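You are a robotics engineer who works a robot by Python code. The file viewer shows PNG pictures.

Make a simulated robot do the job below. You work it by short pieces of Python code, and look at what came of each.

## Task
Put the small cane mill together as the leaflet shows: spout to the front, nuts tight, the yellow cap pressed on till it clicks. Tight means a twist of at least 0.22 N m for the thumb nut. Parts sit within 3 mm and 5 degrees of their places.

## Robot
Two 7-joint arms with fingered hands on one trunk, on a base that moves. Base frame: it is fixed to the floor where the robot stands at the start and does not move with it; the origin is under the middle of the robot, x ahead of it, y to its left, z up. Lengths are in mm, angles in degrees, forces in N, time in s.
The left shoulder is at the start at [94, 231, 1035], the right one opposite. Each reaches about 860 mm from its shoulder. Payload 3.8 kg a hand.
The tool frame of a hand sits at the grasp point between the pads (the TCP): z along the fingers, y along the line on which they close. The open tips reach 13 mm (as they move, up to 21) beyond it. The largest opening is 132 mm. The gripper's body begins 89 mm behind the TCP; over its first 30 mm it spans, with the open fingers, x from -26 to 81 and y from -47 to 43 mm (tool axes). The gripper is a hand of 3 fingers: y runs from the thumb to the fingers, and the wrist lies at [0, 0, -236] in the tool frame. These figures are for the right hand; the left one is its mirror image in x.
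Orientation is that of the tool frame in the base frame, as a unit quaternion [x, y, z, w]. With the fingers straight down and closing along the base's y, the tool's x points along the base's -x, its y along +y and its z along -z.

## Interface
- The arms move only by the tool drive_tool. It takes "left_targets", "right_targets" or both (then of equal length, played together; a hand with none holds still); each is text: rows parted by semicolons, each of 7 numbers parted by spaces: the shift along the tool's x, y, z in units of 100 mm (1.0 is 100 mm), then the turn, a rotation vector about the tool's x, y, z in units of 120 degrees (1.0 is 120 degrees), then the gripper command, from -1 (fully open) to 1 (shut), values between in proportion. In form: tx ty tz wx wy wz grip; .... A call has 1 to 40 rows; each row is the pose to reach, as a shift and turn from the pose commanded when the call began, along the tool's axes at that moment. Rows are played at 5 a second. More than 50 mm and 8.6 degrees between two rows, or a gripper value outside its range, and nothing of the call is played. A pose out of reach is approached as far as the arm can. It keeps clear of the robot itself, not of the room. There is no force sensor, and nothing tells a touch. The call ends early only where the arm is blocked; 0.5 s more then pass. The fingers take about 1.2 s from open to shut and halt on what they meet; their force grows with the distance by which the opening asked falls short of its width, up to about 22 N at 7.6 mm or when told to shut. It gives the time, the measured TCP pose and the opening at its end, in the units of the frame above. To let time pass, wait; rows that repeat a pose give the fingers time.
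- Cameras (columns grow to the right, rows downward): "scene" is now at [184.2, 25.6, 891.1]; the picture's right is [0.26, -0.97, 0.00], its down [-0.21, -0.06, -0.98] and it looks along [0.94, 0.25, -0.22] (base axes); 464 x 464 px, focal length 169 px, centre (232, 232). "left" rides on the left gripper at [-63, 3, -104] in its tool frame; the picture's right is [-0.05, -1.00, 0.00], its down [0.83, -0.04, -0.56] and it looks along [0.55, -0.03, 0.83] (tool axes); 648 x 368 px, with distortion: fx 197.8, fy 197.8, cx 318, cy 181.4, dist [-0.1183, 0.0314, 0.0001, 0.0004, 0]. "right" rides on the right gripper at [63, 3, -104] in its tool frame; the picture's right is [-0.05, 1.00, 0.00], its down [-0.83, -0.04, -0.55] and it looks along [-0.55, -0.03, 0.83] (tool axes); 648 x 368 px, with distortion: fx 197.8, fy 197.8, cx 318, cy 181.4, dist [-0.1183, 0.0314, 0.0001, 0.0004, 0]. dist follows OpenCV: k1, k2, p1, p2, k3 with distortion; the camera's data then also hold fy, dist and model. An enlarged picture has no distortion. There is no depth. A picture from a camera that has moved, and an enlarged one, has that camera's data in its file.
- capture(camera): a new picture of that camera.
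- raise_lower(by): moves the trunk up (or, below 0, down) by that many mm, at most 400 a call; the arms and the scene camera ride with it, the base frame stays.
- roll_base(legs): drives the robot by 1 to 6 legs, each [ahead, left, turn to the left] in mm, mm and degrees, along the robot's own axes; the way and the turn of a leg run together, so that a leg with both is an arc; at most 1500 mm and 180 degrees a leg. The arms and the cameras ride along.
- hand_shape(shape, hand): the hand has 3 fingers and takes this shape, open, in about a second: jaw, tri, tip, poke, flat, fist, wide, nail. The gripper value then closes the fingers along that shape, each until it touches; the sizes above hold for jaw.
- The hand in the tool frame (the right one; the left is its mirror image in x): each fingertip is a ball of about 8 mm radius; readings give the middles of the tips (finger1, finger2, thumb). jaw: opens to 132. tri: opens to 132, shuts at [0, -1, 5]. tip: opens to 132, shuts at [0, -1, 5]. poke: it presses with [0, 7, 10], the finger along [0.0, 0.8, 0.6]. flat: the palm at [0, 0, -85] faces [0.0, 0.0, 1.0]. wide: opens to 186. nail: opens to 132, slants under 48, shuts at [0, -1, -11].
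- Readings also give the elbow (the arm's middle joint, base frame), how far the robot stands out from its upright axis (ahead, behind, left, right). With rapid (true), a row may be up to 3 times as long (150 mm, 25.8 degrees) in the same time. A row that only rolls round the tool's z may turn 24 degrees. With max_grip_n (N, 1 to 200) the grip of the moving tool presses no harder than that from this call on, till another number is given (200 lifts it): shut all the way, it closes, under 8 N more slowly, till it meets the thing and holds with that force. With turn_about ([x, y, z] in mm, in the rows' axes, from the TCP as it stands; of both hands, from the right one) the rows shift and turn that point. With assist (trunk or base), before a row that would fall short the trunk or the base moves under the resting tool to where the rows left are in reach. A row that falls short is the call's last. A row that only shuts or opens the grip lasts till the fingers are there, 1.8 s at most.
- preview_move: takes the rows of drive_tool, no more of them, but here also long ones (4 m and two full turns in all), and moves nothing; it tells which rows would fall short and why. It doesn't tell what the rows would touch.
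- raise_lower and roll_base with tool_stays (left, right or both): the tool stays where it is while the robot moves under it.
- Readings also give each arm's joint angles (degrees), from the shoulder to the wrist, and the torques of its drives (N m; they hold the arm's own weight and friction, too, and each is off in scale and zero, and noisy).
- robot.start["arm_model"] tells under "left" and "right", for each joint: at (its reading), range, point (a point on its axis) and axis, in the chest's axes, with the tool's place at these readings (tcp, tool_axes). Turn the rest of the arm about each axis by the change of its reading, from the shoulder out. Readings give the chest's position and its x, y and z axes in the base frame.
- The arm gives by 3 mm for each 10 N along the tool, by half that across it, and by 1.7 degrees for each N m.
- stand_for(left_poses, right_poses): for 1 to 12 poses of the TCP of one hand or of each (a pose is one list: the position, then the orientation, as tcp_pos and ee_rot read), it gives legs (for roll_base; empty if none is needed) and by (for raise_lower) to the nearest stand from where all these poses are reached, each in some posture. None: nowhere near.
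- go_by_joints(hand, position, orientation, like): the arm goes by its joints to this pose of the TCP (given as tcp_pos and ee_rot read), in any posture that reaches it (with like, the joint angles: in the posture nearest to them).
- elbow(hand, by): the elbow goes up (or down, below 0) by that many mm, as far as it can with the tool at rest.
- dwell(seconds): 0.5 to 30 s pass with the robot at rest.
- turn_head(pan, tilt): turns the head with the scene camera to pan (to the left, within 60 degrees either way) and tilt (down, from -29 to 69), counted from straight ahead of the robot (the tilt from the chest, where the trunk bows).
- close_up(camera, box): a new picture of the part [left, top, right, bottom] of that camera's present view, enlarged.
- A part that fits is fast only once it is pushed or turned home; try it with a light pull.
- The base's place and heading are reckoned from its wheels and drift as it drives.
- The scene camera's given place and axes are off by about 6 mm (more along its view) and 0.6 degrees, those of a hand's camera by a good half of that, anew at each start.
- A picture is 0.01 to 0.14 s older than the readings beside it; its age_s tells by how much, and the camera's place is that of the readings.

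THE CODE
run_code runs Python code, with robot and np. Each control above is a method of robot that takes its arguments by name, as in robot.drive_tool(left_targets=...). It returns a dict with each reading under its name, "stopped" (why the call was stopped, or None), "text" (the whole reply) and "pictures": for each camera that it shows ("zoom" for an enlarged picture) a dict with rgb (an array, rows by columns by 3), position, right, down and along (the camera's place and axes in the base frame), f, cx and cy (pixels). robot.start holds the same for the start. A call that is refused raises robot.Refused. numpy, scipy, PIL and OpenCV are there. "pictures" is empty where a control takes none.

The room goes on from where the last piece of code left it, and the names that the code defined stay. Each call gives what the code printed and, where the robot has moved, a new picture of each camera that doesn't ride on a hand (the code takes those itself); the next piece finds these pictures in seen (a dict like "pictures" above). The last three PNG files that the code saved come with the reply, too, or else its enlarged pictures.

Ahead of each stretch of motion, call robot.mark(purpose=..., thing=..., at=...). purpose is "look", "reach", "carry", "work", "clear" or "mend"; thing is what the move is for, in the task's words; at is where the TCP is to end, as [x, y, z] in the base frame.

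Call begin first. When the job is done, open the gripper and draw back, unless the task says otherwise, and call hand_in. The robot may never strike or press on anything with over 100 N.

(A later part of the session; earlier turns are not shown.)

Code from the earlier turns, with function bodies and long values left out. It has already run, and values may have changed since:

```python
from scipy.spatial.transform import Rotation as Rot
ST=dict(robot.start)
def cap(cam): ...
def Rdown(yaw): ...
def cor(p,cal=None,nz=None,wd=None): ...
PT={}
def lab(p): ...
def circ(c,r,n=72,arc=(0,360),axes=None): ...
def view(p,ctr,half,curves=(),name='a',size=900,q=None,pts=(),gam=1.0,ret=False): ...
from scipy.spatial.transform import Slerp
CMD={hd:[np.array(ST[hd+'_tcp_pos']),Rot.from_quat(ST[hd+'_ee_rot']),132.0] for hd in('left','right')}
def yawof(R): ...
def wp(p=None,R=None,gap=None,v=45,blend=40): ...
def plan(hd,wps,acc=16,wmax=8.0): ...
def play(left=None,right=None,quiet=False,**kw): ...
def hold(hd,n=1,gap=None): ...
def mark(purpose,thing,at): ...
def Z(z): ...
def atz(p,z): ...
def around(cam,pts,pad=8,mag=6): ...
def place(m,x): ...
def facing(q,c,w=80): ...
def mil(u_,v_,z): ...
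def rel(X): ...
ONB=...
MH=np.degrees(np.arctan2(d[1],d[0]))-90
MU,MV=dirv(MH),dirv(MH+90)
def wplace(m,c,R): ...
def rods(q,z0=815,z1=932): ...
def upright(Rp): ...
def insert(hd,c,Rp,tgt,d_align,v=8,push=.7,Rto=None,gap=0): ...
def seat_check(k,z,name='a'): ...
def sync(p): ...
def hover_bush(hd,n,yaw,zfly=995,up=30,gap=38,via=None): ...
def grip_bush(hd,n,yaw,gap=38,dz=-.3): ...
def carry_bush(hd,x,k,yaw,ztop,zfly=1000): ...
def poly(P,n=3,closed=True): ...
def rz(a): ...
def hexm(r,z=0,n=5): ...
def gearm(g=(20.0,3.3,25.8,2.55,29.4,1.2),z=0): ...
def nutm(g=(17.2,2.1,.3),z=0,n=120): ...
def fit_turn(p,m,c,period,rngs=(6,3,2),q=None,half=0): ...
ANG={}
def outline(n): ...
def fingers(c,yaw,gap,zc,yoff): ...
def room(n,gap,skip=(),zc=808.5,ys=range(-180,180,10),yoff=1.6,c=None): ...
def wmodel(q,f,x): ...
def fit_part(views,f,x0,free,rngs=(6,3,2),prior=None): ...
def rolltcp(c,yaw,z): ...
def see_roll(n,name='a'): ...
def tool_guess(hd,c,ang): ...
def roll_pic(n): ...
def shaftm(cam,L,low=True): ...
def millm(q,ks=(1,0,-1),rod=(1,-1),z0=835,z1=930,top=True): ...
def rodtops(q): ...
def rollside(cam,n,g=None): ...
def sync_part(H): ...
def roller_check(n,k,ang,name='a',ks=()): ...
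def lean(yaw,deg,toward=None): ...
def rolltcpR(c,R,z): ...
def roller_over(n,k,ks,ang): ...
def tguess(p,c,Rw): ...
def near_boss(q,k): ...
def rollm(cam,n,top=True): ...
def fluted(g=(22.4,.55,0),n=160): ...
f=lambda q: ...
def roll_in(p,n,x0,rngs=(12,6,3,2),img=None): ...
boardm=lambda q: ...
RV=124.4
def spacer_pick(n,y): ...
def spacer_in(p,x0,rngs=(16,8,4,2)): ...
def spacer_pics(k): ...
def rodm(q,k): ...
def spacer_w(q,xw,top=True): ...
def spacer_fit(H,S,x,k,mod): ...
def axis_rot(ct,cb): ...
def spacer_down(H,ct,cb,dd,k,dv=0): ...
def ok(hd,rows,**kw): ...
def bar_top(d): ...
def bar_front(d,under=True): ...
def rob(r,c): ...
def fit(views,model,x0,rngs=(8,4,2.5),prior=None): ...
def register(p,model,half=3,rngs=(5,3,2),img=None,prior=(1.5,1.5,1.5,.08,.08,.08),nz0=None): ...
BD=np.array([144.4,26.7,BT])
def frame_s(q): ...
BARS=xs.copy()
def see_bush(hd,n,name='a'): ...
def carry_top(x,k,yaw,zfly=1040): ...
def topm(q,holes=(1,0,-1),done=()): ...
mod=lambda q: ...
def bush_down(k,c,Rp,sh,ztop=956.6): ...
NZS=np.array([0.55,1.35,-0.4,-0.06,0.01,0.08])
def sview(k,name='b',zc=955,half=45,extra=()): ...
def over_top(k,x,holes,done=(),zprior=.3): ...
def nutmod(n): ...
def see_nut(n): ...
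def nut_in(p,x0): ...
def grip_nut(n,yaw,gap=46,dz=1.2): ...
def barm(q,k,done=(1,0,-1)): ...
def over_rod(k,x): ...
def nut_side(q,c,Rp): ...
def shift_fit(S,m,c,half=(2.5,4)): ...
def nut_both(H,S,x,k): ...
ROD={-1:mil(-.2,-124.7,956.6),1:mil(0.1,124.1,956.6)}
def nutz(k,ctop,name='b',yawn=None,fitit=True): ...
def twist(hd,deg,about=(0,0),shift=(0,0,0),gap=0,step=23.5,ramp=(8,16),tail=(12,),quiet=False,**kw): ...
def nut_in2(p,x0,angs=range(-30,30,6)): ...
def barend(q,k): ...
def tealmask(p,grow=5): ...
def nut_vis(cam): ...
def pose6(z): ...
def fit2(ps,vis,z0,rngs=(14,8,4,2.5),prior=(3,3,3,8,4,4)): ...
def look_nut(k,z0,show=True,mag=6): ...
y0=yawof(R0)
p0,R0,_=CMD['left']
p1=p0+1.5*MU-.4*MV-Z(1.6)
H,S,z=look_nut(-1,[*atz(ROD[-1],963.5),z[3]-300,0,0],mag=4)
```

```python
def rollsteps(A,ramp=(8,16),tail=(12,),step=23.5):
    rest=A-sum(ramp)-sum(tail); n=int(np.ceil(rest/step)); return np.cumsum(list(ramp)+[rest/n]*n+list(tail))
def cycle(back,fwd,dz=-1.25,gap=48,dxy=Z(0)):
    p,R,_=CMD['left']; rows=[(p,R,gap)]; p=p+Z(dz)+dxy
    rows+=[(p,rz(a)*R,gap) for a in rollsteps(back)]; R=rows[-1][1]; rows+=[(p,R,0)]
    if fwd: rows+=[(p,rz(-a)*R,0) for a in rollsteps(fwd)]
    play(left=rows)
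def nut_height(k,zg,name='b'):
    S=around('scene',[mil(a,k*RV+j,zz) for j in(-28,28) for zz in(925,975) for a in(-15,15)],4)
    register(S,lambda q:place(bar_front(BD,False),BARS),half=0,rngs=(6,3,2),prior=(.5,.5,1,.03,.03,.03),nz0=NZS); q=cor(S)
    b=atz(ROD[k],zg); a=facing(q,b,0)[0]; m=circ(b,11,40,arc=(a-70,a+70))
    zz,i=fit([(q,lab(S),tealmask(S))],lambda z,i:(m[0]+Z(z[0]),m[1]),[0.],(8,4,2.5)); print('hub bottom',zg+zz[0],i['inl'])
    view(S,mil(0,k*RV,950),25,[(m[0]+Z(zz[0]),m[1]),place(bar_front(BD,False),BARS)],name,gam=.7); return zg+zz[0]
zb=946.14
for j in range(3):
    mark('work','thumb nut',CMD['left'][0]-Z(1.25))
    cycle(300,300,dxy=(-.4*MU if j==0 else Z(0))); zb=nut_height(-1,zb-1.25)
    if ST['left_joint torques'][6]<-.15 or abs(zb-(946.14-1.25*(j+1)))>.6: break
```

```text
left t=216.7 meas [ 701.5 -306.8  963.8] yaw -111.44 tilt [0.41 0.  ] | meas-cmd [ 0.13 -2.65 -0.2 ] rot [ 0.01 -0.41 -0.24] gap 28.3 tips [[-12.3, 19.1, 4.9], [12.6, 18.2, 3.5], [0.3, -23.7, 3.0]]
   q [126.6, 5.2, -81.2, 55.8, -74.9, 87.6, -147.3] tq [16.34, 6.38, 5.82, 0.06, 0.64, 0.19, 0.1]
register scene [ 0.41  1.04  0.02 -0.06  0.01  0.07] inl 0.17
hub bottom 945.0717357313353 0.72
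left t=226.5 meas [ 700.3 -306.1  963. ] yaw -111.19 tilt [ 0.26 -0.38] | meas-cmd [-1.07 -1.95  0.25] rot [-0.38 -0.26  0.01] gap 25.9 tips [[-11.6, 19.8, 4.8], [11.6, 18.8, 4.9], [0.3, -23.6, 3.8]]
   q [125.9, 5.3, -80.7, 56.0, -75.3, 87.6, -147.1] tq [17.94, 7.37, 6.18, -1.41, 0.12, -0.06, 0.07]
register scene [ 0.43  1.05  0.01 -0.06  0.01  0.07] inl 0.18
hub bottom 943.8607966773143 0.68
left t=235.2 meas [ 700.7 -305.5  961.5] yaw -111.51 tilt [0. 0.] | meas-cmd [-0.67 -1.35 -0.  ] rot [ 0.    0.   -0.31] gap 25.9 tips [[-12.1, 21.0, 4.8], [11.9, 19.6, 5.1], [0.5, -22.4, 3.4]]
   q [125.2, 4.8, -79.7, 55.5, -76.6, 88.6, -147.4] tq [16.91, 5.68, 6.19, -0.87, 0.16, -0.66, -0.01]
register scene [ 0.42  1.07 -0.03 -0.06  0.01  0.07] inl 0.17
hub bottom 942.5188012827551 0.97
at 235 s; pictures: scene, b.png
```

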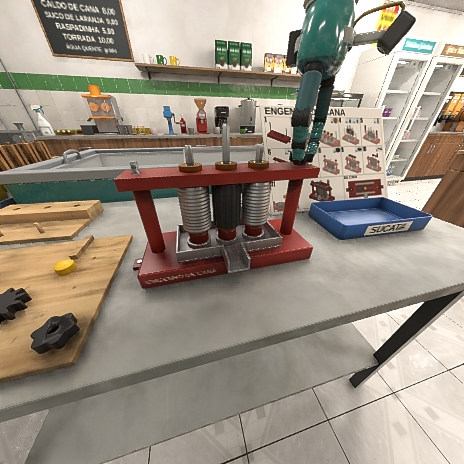

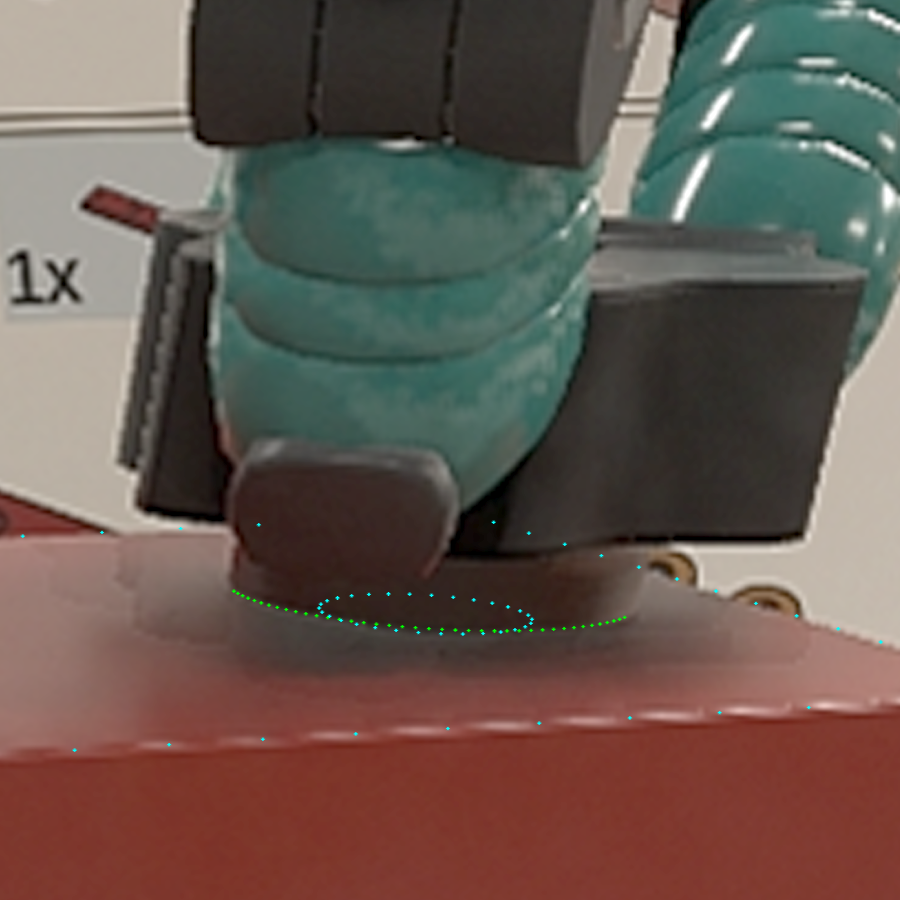

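```python
H,S,z=look_nut(-1,[*atz(ROD[-1],960.5),-380.6-900+360*3+15,0,0],mag=4)
tq=[]
for j in range(6): cap('left'); tq.append(ST['left_joint torques'][6])
print(tq)
```

```text
register left [-0.05  0.48 -1.78 -0.05  0.02  0.03] inl 0.48
register scene [ 0.43  1.07 -0.01 -0.06  0.01  0.07] inl 0.16
bottom [   0.25 -125.22  942.49] top [   0.27 -125.17  960.49] axis [0. 0.] turn -184.06915284149972 0.59 tool [   0.56 -124.47  961.59] cmd [   0.9 -125.1  961.5]
[-0.01, -0.01, -0.01, -0.01, -0.01, -0.01]
at 235 s; pictures: a.png, b.png
```

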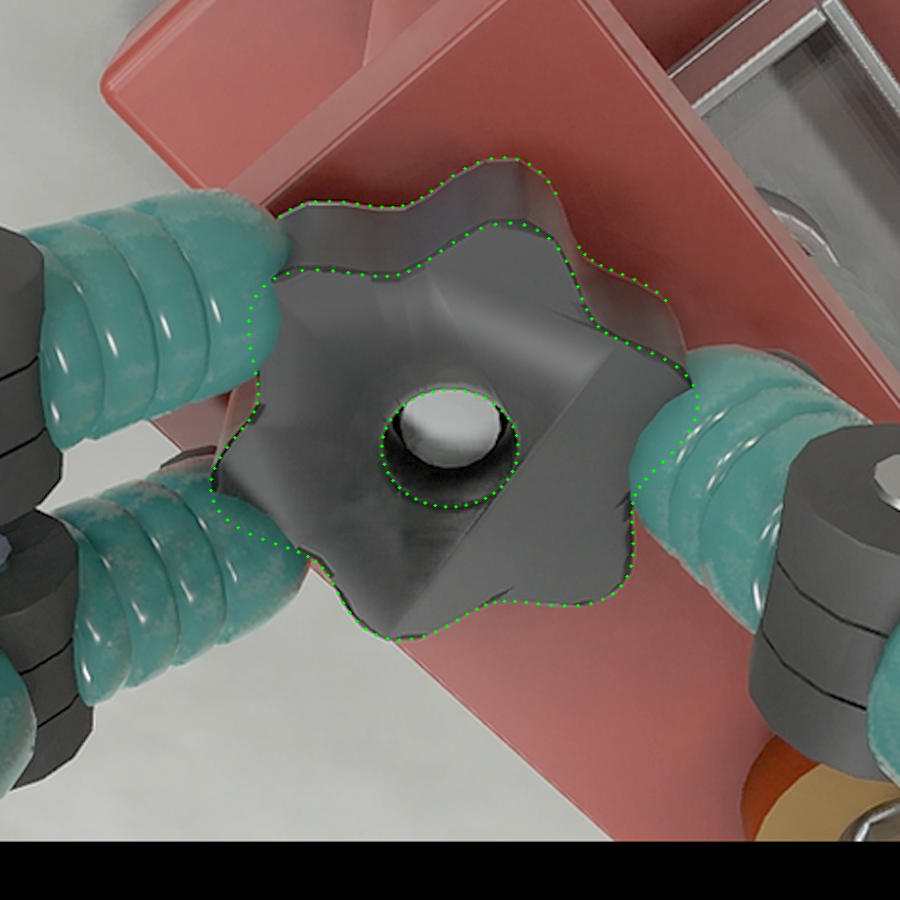

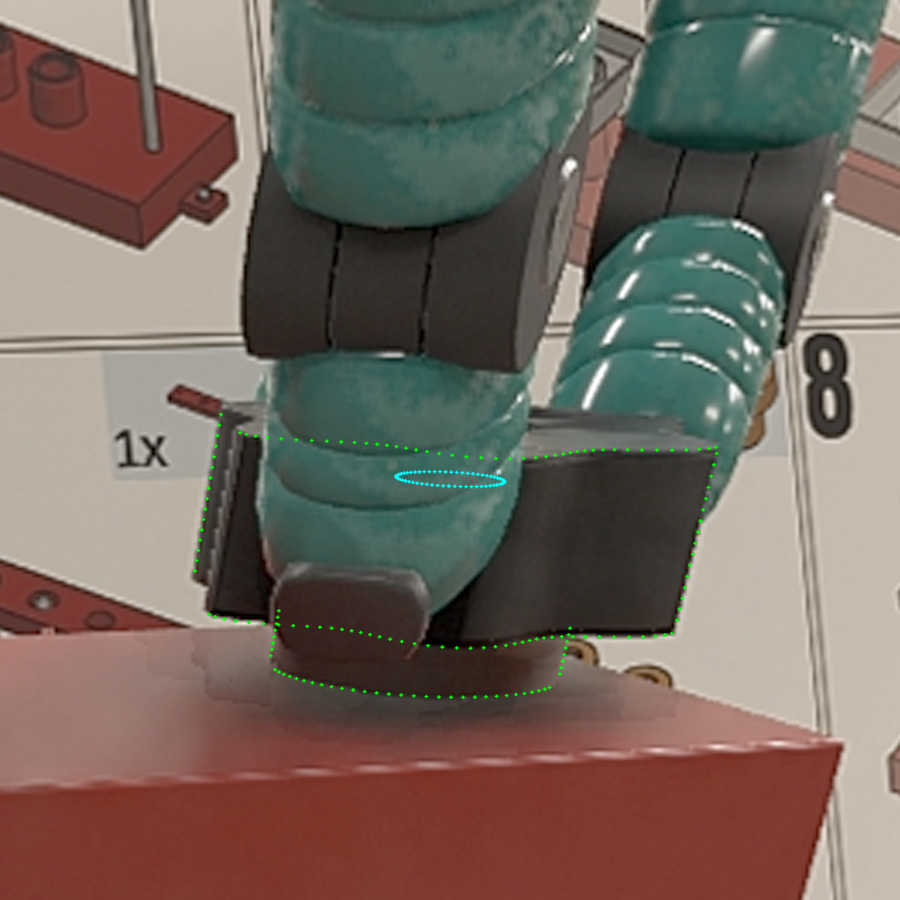

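```python
mark('work','thumb nut',CMD['left'][0]-Z(.9))
cycle(317,250,dz=-.9,dxy=-.3*MU)
def snug(step,n,lim):
    for j in range(n):
        if ST['left_joint torques'][6]<lim: break
        p,R,_=CMD['left']; k_=int(np.ceil(step/8)); play(left=[(p,rz(-step*(i+1)/k_)*R,0) for i in range(k_)])
snug(15,2,-.12)
H,S,z=look_nut(-1,[*atz(ROD[-1],959.4),yawof(CMD['left'][1])-90+4,0,0],mag=4); print('lag',(z[3]-(yawof(CMD['left'][1])-90)+30)%60-30)
```

```text
left t=243.4 meas [ 700.9 -306.   961.4] yaw -44.41 tilt [0.15 0.06] | meas-cmd [-0.19 -1.74  0.8 ] rot [ 0.06 -0.15 -0.21] gap 27.5 tips [[-11.9, 18.4, 5.2], [12.8, 17.6, 4.8], [0.4, -24.4, 4.0]]
   q [128.1, 5.2, -84.5, 55.6, -71.3, 85.8, -81.1] tq [16.38, 6.67, 5.48, -1.62, 0.11, -0.16, 0.07]
left t=244.3 meas [ 701.9 -304.5  962.1] yaw -59.33 tilt [0.31 0.09] | meas-cmd [ 0.81 -0.24  1.5 ] rot [ 0.09 -0.31 -0.13] gap 27.4 tips [[-11.9, 18.4, 5.2], [11.5, 19.0, 5.1], [0.4, -24.4, 4.0]]
   q [127.5, 5.1, -83.4, 55.6, -72.7, 86.4, -95.7] tq [16.51, 6.15, 6.02, -0.31, 0.43, -0.59, 0.1]
left t=245.2 meas [ 701.9 -304.3  961.8] yaw -74.47 tilt [0.53 0.32] | meas-cmd [ 0.81 -0.04  1.2 ] rot [ 0.32 -0.53 -0.27] gap 27.7 tips [[-11.9, 18.4, 5.2], [11.5, 17.7, 5.2], [0.1, -24.0, 2.8]]
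   q [127.0, 5.2, -82.4, 56.1, -74.0, 86.8, -110.3] tq [16.36, 5.65, 6.11, 0.02, 0.78, -0.4, -0.02]
register left [-0.7   1.27  0.35  0.01  0.01 -0.08] inl 0.38
register scene [ 0.41  1.04  0.04 -0.06  0.01  0.07] inl 0.13
bottom [   0.15 -125.48  941.41] top [   0.1  -125.53  959.41] axis [-0. -0.] turn -154.43490462378261 0.5 tool [   0.6  -124.98  961.24] cmd [   0.6 -125.1  960.6]
lag 9.765095376217403
at 245 s; pictures: scene, a.png, b.png
```

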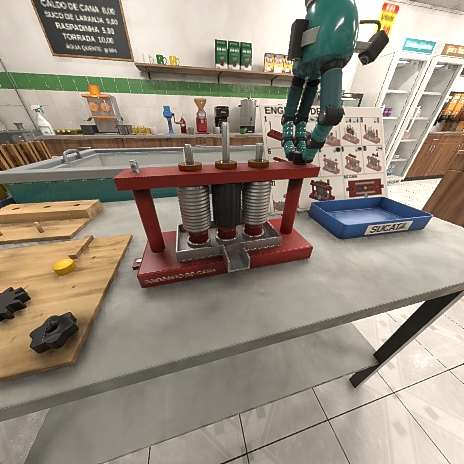

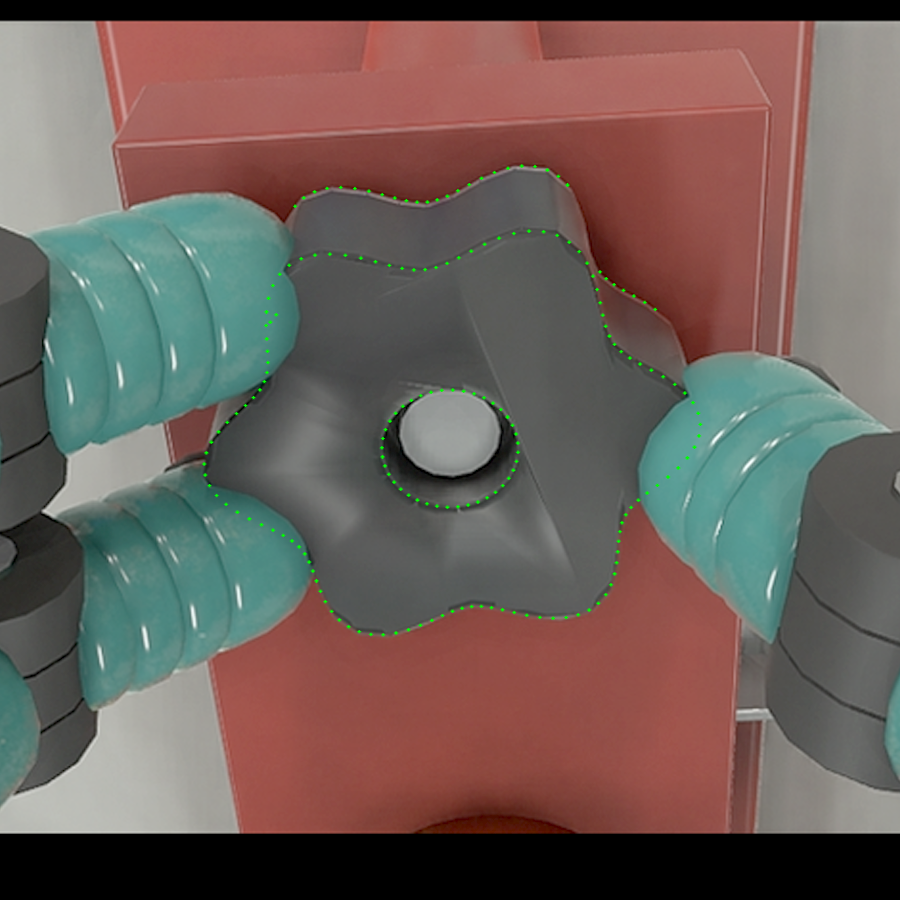

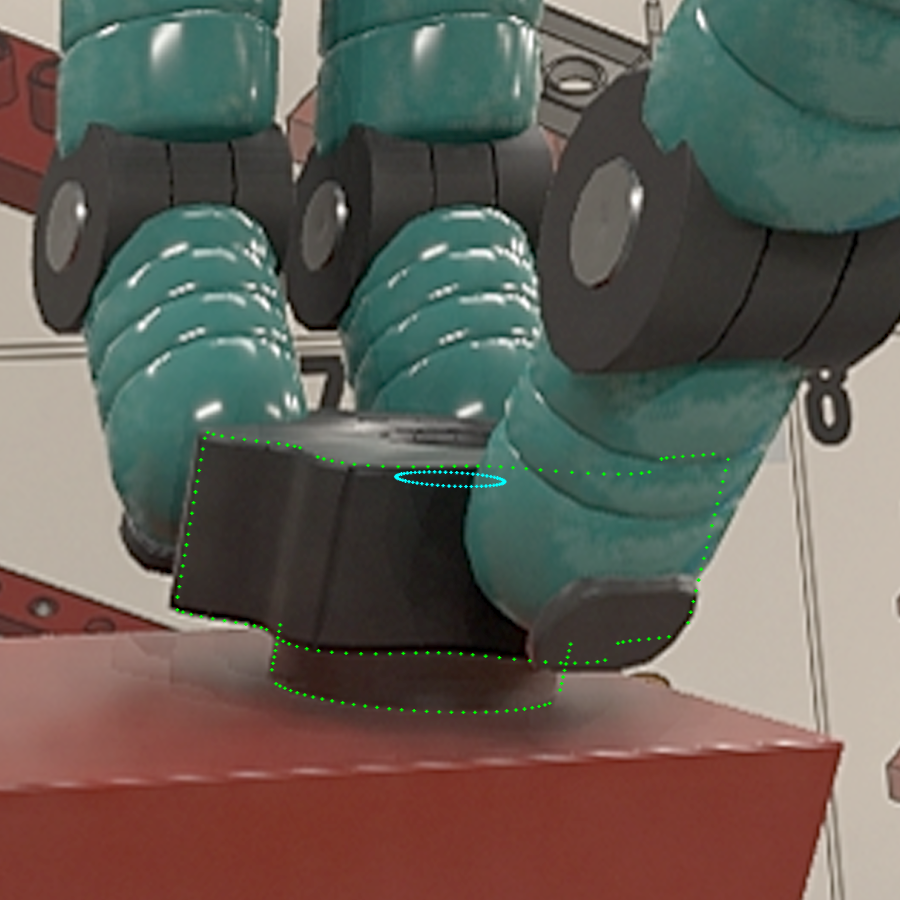

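```python
snug(14,3,-.28)
H,S,z=look_nut(-1,[*atz(ROD[-1],959.4),z[3]-15,0,0],mag=4); print('lag',(z[3]-(yawof(CMD['left'][1])-90)+30)%60-30)
```

```text
left t=246.0 meas [ 702.  -304.3  961.8] yaw -88.06 tilt [ 0.33 -0.32] | meas-cmd [ 0.91 -0.04  1.2 ] rot [-0.32 -0.33  0.14] gap 27.4 tips [[-11.9, 18.4, 5.2], [11.5, 17.7, 5.2], [0.2, -23.5, 2.4]]
   q [126.3, 5.4, -81.3, 56.3, -74.9, 87.2, -123.9] tq [17.02, 5.77, 6.46, 0.01, 0.76, -0.43, -0.01]
left t=246.7 meas [ 702.2 -304.3  961.7] yaw -102.02 tilt [ 0.47 -0.21] | meas-cmd [ 1.11 -0.04  1.1 ] rot [-0.21 -0.47  0.18] gap 27.5 tips [[-11.9, 18.4, 5.2], [11.5, 17.7, 5.2], [0.2, -23.5, 2.4]]
   q [125.8, 5.4, -80.4, 56.4, -76.0, 87.6, -137.6] tq [16.58, 4.6, 6.28, 0.31, 0.64, -0.28, -0.03]
left t=247.4 meas [ 701.3 -305.8  962. ] yaw -115.99 tilt [0.39 0.24] | meas-cmd [ 0.21 -1.54  1.4 ] rot [ 0.24 -0.39  0.21] gap 27.5 tips [[-11.9, 18.4, 5.2], [11.5, 17.7, 5.2], [0.2, -23.5, 2.4]]
   q [125.4, 4.9, -79.7, 55.9, -76.9, 88.4, -151.6] tq [17.14, 4.77, 5.88, 0.57, 0.82, -0.27, -0.1]
register left [ 0.44  0.26  0.25 -0.    0.01  0.04] inl 0.5
register scene [ 0.45  0.98  0.13 -0.06  0.01  0.07] inl 0.13
bottom [   0.1  -125.26  941.3 ] top [   0.23 -125.28  959.3 ] axis [ 0.01 -0.  ] turn -193.77878599138987 0.55 tool [   1.14 -125.12  960.66] cmd [   0.6 -125.1  960.6]
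lag 12.42121400861015
at 247 s; pictures: scene, a.png, b.png
```

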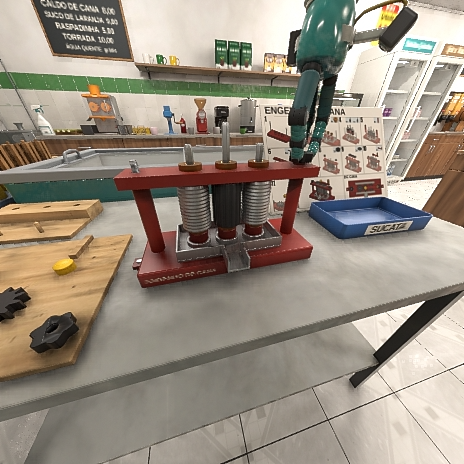

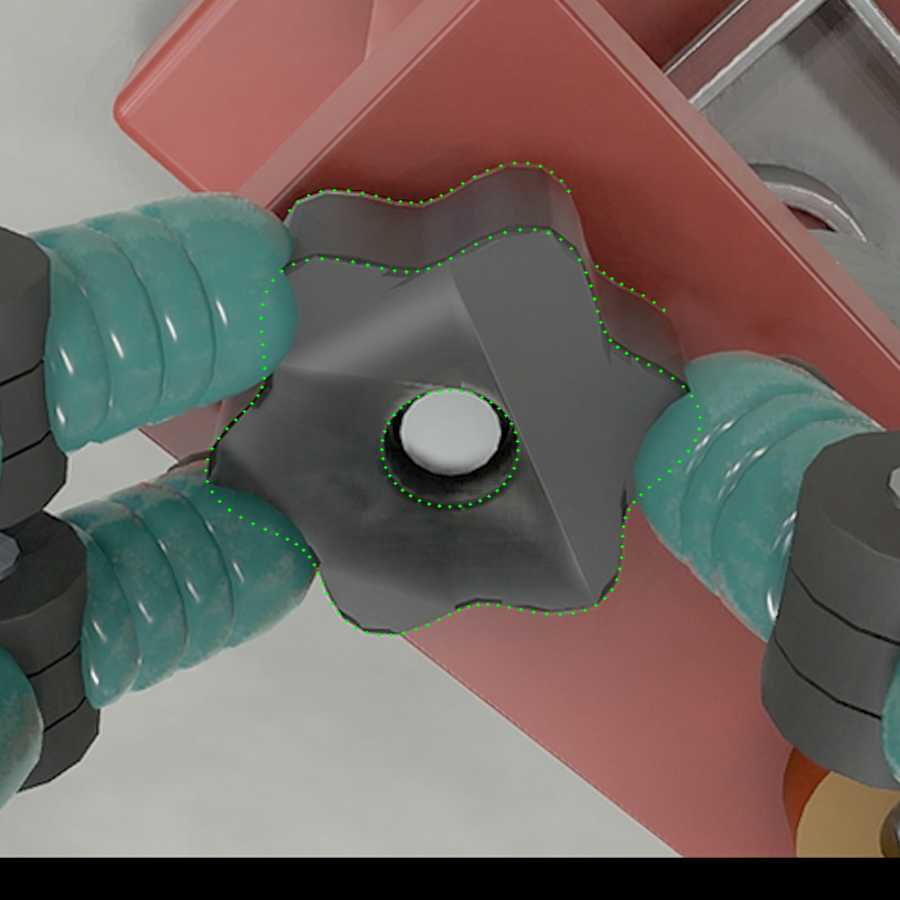

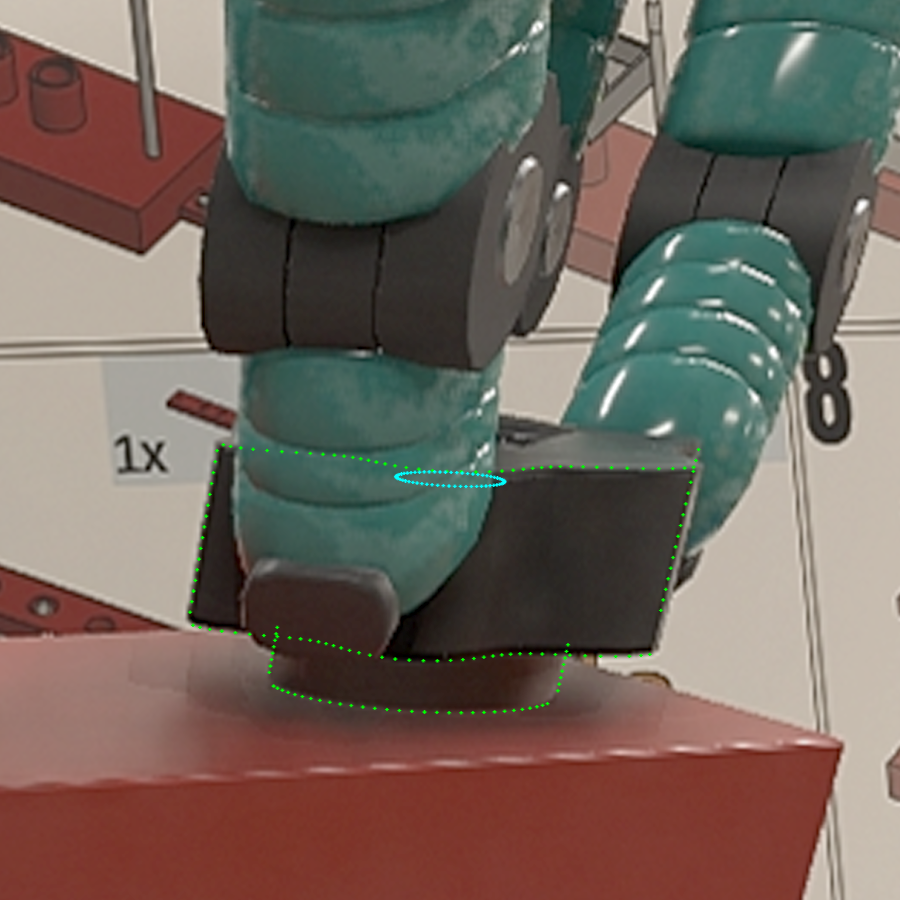

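```python
mark('work','thumb nut',CMD['left'][0])
p,R,_=CMD['left']; rows=[(p,R,48)]+[(p,rz(a)*R,48) for a in rollsteps(132.4)]; R=rows[-1][1]; rows+=[(p,R,0)]+[(p,rz(-a)*R,0) for a in(8,16,24,32,40)]
play(left=rows)
H,S,z=look_nut(-1,[*atz(ROD[-1],959.3),z[3]-25,0,0],mag=4); print('lag',(z[3]-(yawof(CMD['left'][1])-90)+30)%60-30)
```

```text
left t=252.6 meas [ 697.  -303.7  962.8] yaw -23.18 tilt [0.07 0.34] | meas-cmd [-4.09  0.56  2.2 ] rot [ 0.34 -0.07  0.62] gap 26.3 tips [[-12.1, 20.3, 5.1], [11.8, 14.7, 3.9], [0.2, -23.5, 2.4]]
   q [130.1, 5.8, -86.8, 56.5, -68.8, 84.7, -59.7] tq [16.06, 5.3, 5.71, -1.88, -0.21, -1.55, -0.27]
register left [-0.91  0.91 -0.44 -0.02 -0.03 -0.04] inl 0.48
register scene [ 0.41  1.03  0.27 -0.06  0.01  0.07] inl 0.15
bottom [   0.38 -125.14  941.61] top [   0.15 -125.04  959.61] axis [-0.01  0.01] turn -211.47948314355952 0.6 tool [  -1.03 -121.78  961.78] cmd [   0.6 -125.1  960.6]
lag 22.32051685644049
at 253 s; pictures: scene, a.png, b.png
```

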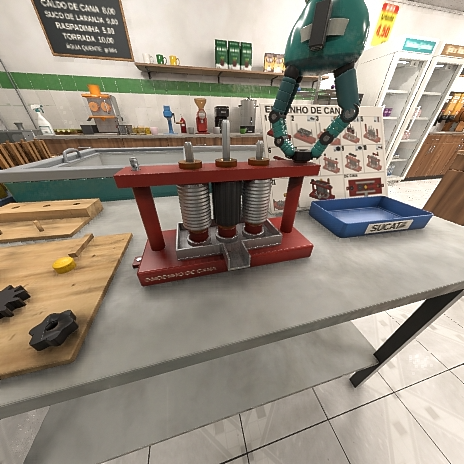

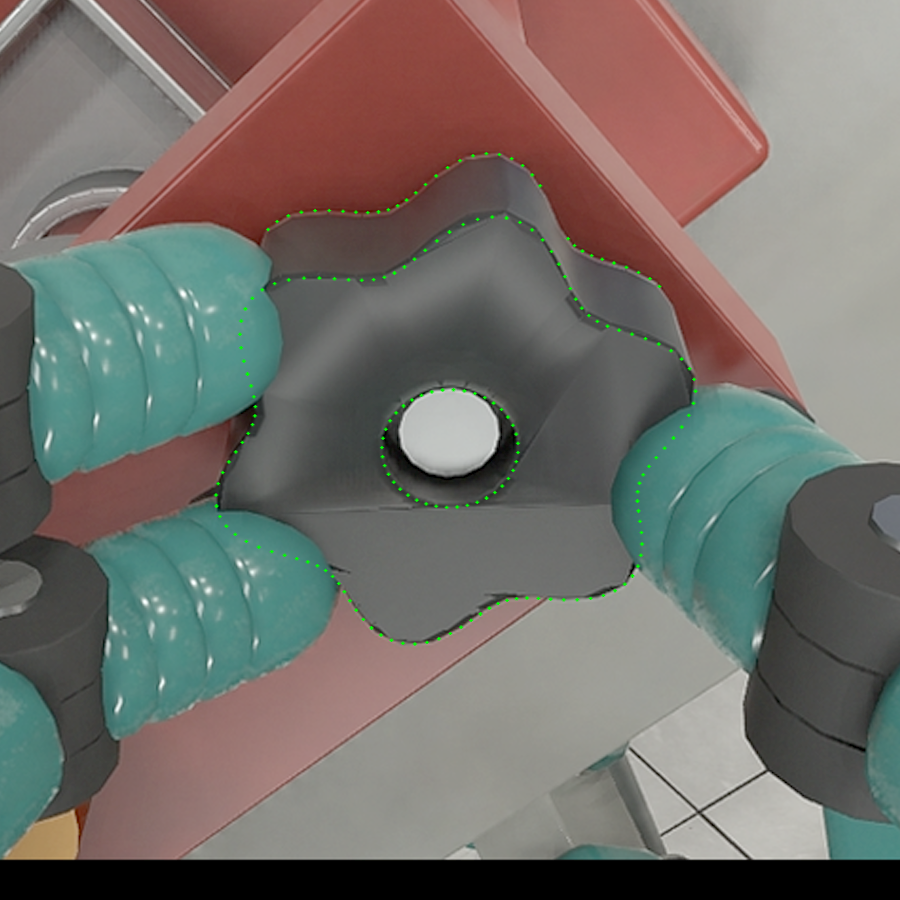

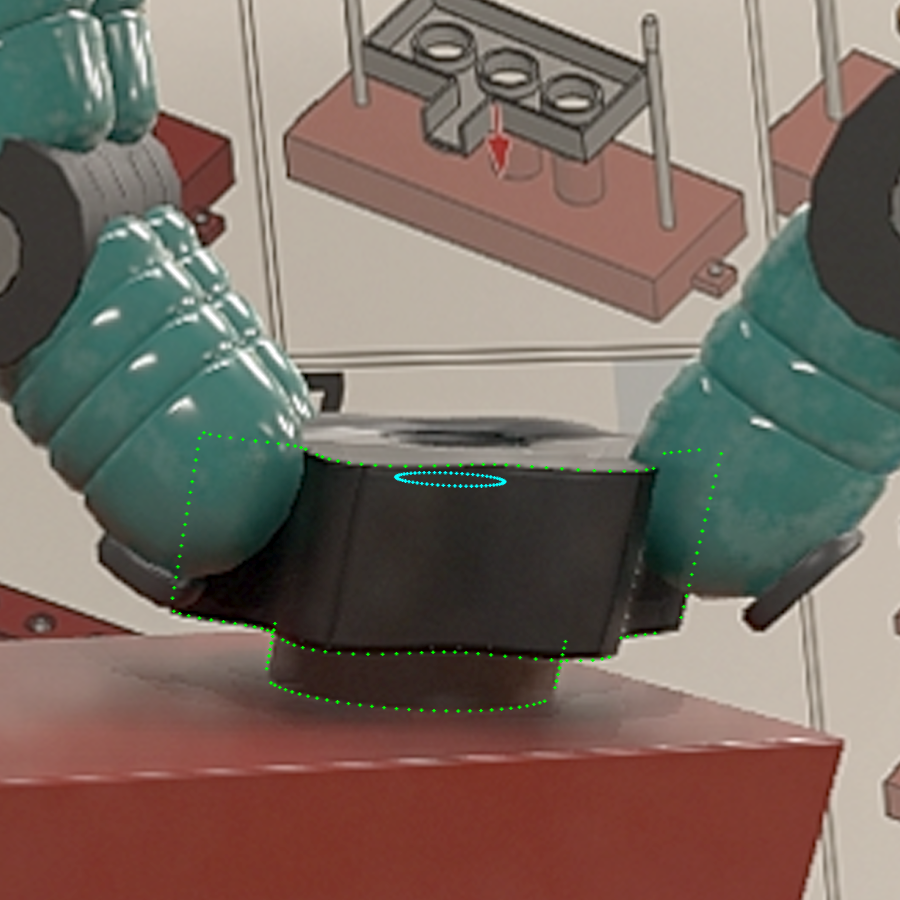

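```python
snug(12,1,-.5)
H,S,z=look_nut(-1,[*atz(ROD[-1],959.3),z[3]-4,0,0],mag=4); print('lag',(z[3]-(yawof(CMD['left'][1])-90)+30)%60-30)
```

```text
left t=253.3 meas [ 697.5 -302.6  962.6] yaw -34.91 tilt [-0.22  0.43] | meas-cmd [-3.59  1.66  2.  ] rot [0.43 0.22 0.89] gap 26.2 tips [[-11.8, 19.3, 6.5], [11.6, 13.2, 3.9], [0.2, -23.5, 2.4]]
   q [129.4, 5.7, -85.7, 56.2, -69.8, 85.7, -71.6] tq [16.57, 5.09, 6.57, -1.93, -0.22, -2.08, -0.42]
register left [-0.77  1.26 -0.73 -0.02 -0.03 -0.01] inl 0.42
register scene [ 0.38  1.    0.22 -0.06  0.01  0.07] inl 0.14
bottom [   0.32 -125.09  941.59] top [   0.1  -124.99  959.58] axis [-0.01  0.01] turn -218.89733007331057 0.58 tool [  -0.72 -120.7   961.78] cmd [   0.6 -125.1  960.6]
lag 26.90266992668944
at 253 s; pictures: scene, a.png, b.png
```

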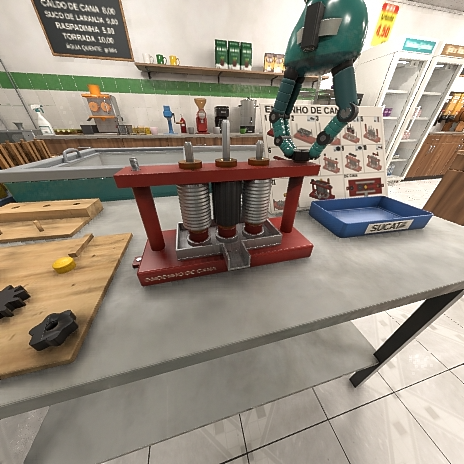

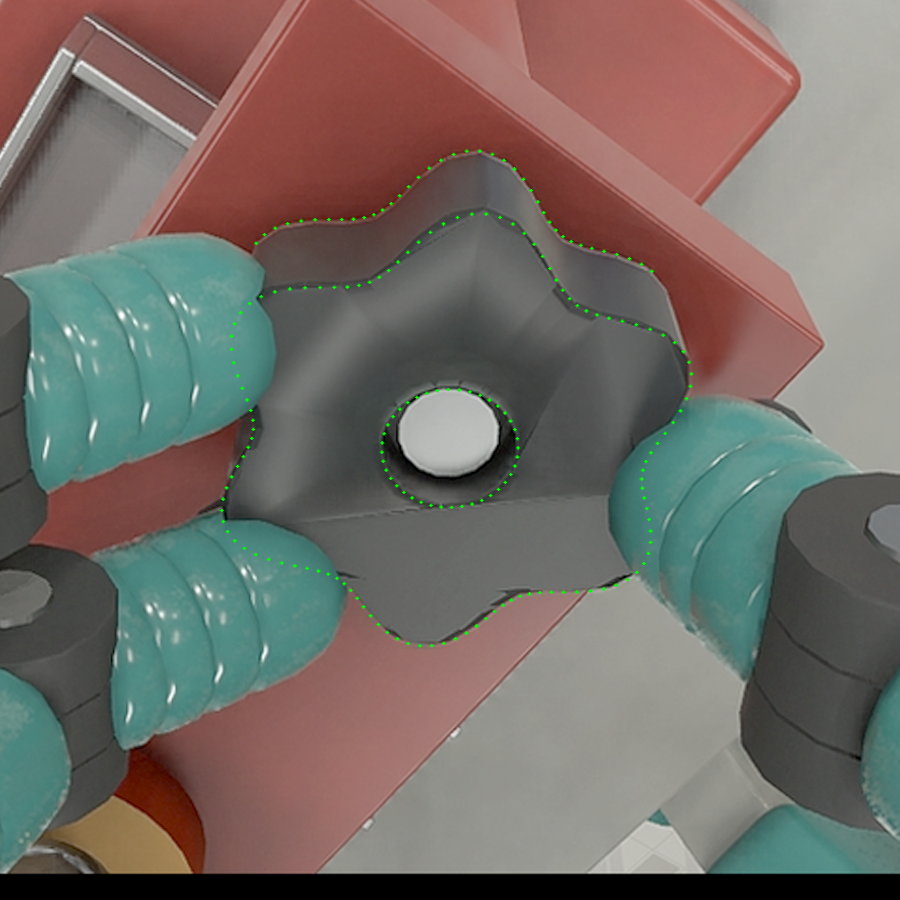

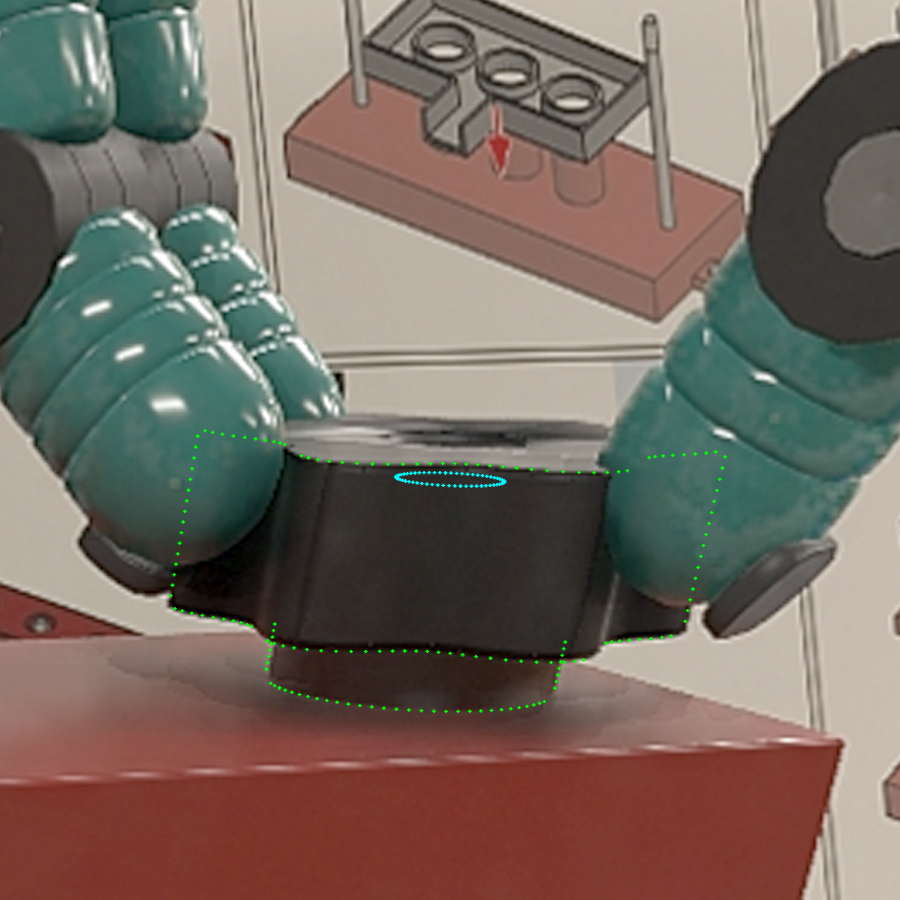

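```python
p0,R0,_=CMD['left']; mark('clear','thumb nut',p0+Z(40))
play(left=hold('left',1,48),quiet=True)
yN=ANG['n1']+30; g=PT['n1']+Z(1.2)-Rdown(yN).apply([0,3.2,0])
mark('reach','thumb nut',g)
rows=plan('left',[wp(p0+Z(22),R0,48,v=25,blend=8),wp(atz(p0,1022),None,None,blend=30),wp(mil(-62,50,1022),None,None,blend=70),wp(atz(g,930),None,None,blend=60),wp(atz(g,870),yN,50,blend=15),wp(atz(g,845),yN,50,v=35)],wmax=8.4)
rows+=rows[-1:]
print(len(rows),[(np.round(rel(r[0])),round(yawof(r[1])-MH)) for r in rows]); ok('left',rows); play(left=rows)
H=see_nut('n1')
```

```text
19 [(array([   1., -125.,  973.]), -58), (array([   1., -125.,  995.]), -55), (array([  -2., -118., 1019.]), -47), (array([ -12.,  -90., 1022.]), -39), (array([ -23.,  -59., 1022.]), -31), (array([ -34.,  -27., 1022.]), -23), (array([ -45.,    4., 1021.]), -14), (array([ -56.,   34., 1017.]), -6), (array([ -66.,   64., 1009.]), 2), (array([-75.,  93., 998.]), 10), (array([-84., 121., 983.]), 19), (array([-93., 150., 968.]), 27), (array([-102.,  178.,  953.]), 35), (array([-110.,  205.,  937.]), 43), (array([-114.,  219.,  912.]), 51), (array([-115.,  220.,  881.]), 59), (array([-115.,  220.,  857.]), 62), (array([-115.,  220.,  845.]), 62), (array([-115.,  220.,  845.]), 62)]
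left t=259.4 meas [463.6 -30.9 846. ] yaw 84.25 tilt [ 0.23 -0.25] | meas-cmd [-0.34 -2.54  1.  ] rot [-0.25 -0.23  0.04] gap 49.9 tips [[-12.1, 32.9, 4.5], [11.9, 33.2, 4.6], [-0.4, -33.8, 4.0]]
   q [124.2, 63.4, -114.0, 136.7, -94.2, 57.1, 66.9] tq [11.03, 1.69, 4.52, 0.62, 0.0, -0.1, 0.01]
register left [ 0.   0.2 -0.8  0.  -0.  -0. ] inl 0.83
[-0.01 -0.    0.    0.37] 0.82
sync left [-1.22 -1.2  -1.46] [-0.32 -0.15 -0.07] -> [-0.05 -0.03  0.05]
at 259 s; pictures: scene, a.png
```

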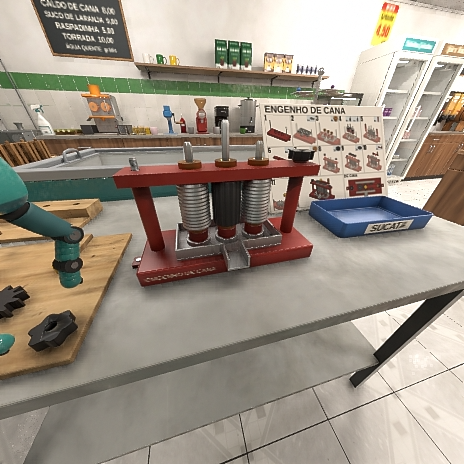

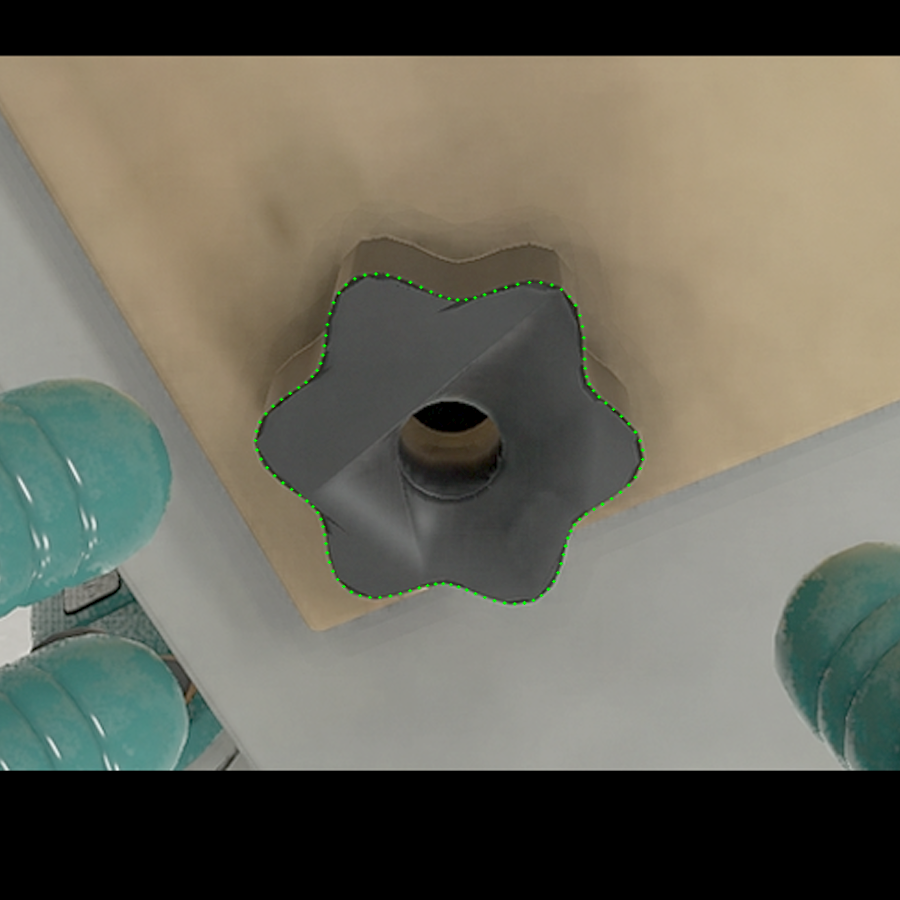

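```python
g=PT['n1']+Z(1.0)-Rdown(yN).apply([0,3.2,0])
play(left=plan('left',[wp(g+Z(16),yN,48,v=20,blend=6),wp(g,yN,48,v=14)]),quiet=True)
play(left=hold('left',1,0))
G=around('left',[PT['n1']+[a,b,0] for a in(-24,24) for b in(-24,24)],3,4); x,m,q=nut_in(G,[0,3.2,1,0,0,30]); view(G,x[:3],38,[m],'c',q=q,gam=.6)
assert 25<ST['left_finger_gap']<31 and abs(x[0])<2.5
ONB.pop('n1',None)
yaw=185.; p0=CMD['left'][0]; t=mil(0,RV,956.6+5+18)-Rdown(yaw).apply(x[:3])
rows=plan('left',[wp(p0+Z(25),CMD['left'][1],0,v=25,blend=10),wp(atz(p0,960),None,0,blend=50),wp(atz(p0*.5+t*.5,1000),None,0,blend=40),wp(atz(t,1000),yaw,0,blend=15),wp(t,yaw,0,v=25)],wmax=8.4); rows+=rows[-1:]
mark('carry','thumb nut',mil(0,RV,966)); print(len(rows),[np.round(rel(r[0])) for r in rows]); ok('left',rows); play(left=rows)
H,S,z=look_nut(1,[*mil(0,RV,979.6),yaw-90,0,0],mag=6)
```

```text
left t=262.1 meas [466.2 -28.  808.7] yaw 84.00 tilt [ 0.07 -0.25] | meas-cmd [2.26 0.36 0.39] rot [-0.25 -0.07 -0.21] gap 28.0 tips [[-12.3, 20.6, 5.4], [12.6, 23.7, 5.4], [0.1, -19.6, 3.1]]
   q [118.9, 60.7, -115.3, 134.4, -100.7, 55.5, 69.1] tq [11.87, 1.77, 4.43, 1.32, 0.07, -0.11, 0.09]
nut in tool [-0.07  3.03 -0.19 -7.91  5.12 33.88] 0.2 0.69
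17 [array([-115.,  220.,  820.]), array([-115.,  220.,  839.]), array([-115.,  220.,  859.]), array([-115.,  220.,  882.]), array([-115.,  220.,  905.]), array([-114.,  220.,  927.]), array([-111.,  217.,  947.]), array([-103.,  210.,  963.]), array([-90., 200., 977.]), array([-75., 188., 987.]), array([-58., 175., 995.]), array([-41., 161., 999.]), array([ -24.,  147., 1000.]), array([  -7.,  134., 1000.]), array([  1., 127., 991.]), array([  1., 127., 979.]), array([  1., 127., 979.])]
left t=265.8 meas [607.6 -69.7 980.8] yaw -175.07 tilt [0.11 0.12] | meas-cmd [1.45 0.73 1.39] rot [ 0.12 -0.11 -0.07] gap 27.1 tips [[-11.7, 19.9, 5.2], [12.7, 22.9, 4.8], [0.1, -19.6, 3.1]]
   q [141.1, 49.5, -109.6, 103.8, -59.2, 67.4, 142.1] tq [13.43, 2.84, 4.92, -1.76, 0.04, -0.19, 0.06]
register left [ 0.25 -0.07  0.04 -0.02  0.04 -0.  ] inl 0.46
register scene [ 0.67  1.15 -0.43 -0.06  0.01  0.08] inl 0.15
bottom [  0.14 124.78 962.81] top [ -0.19 123.72 980.78] axis [-0.02 -0.06] turn 101.61569045080574 0.22 tool [  2.56 127.17 980.8 ] cmd [  0.96 127.27 979.41]
at 266 s; pictures: scene, c.png, a.png, b.png
```

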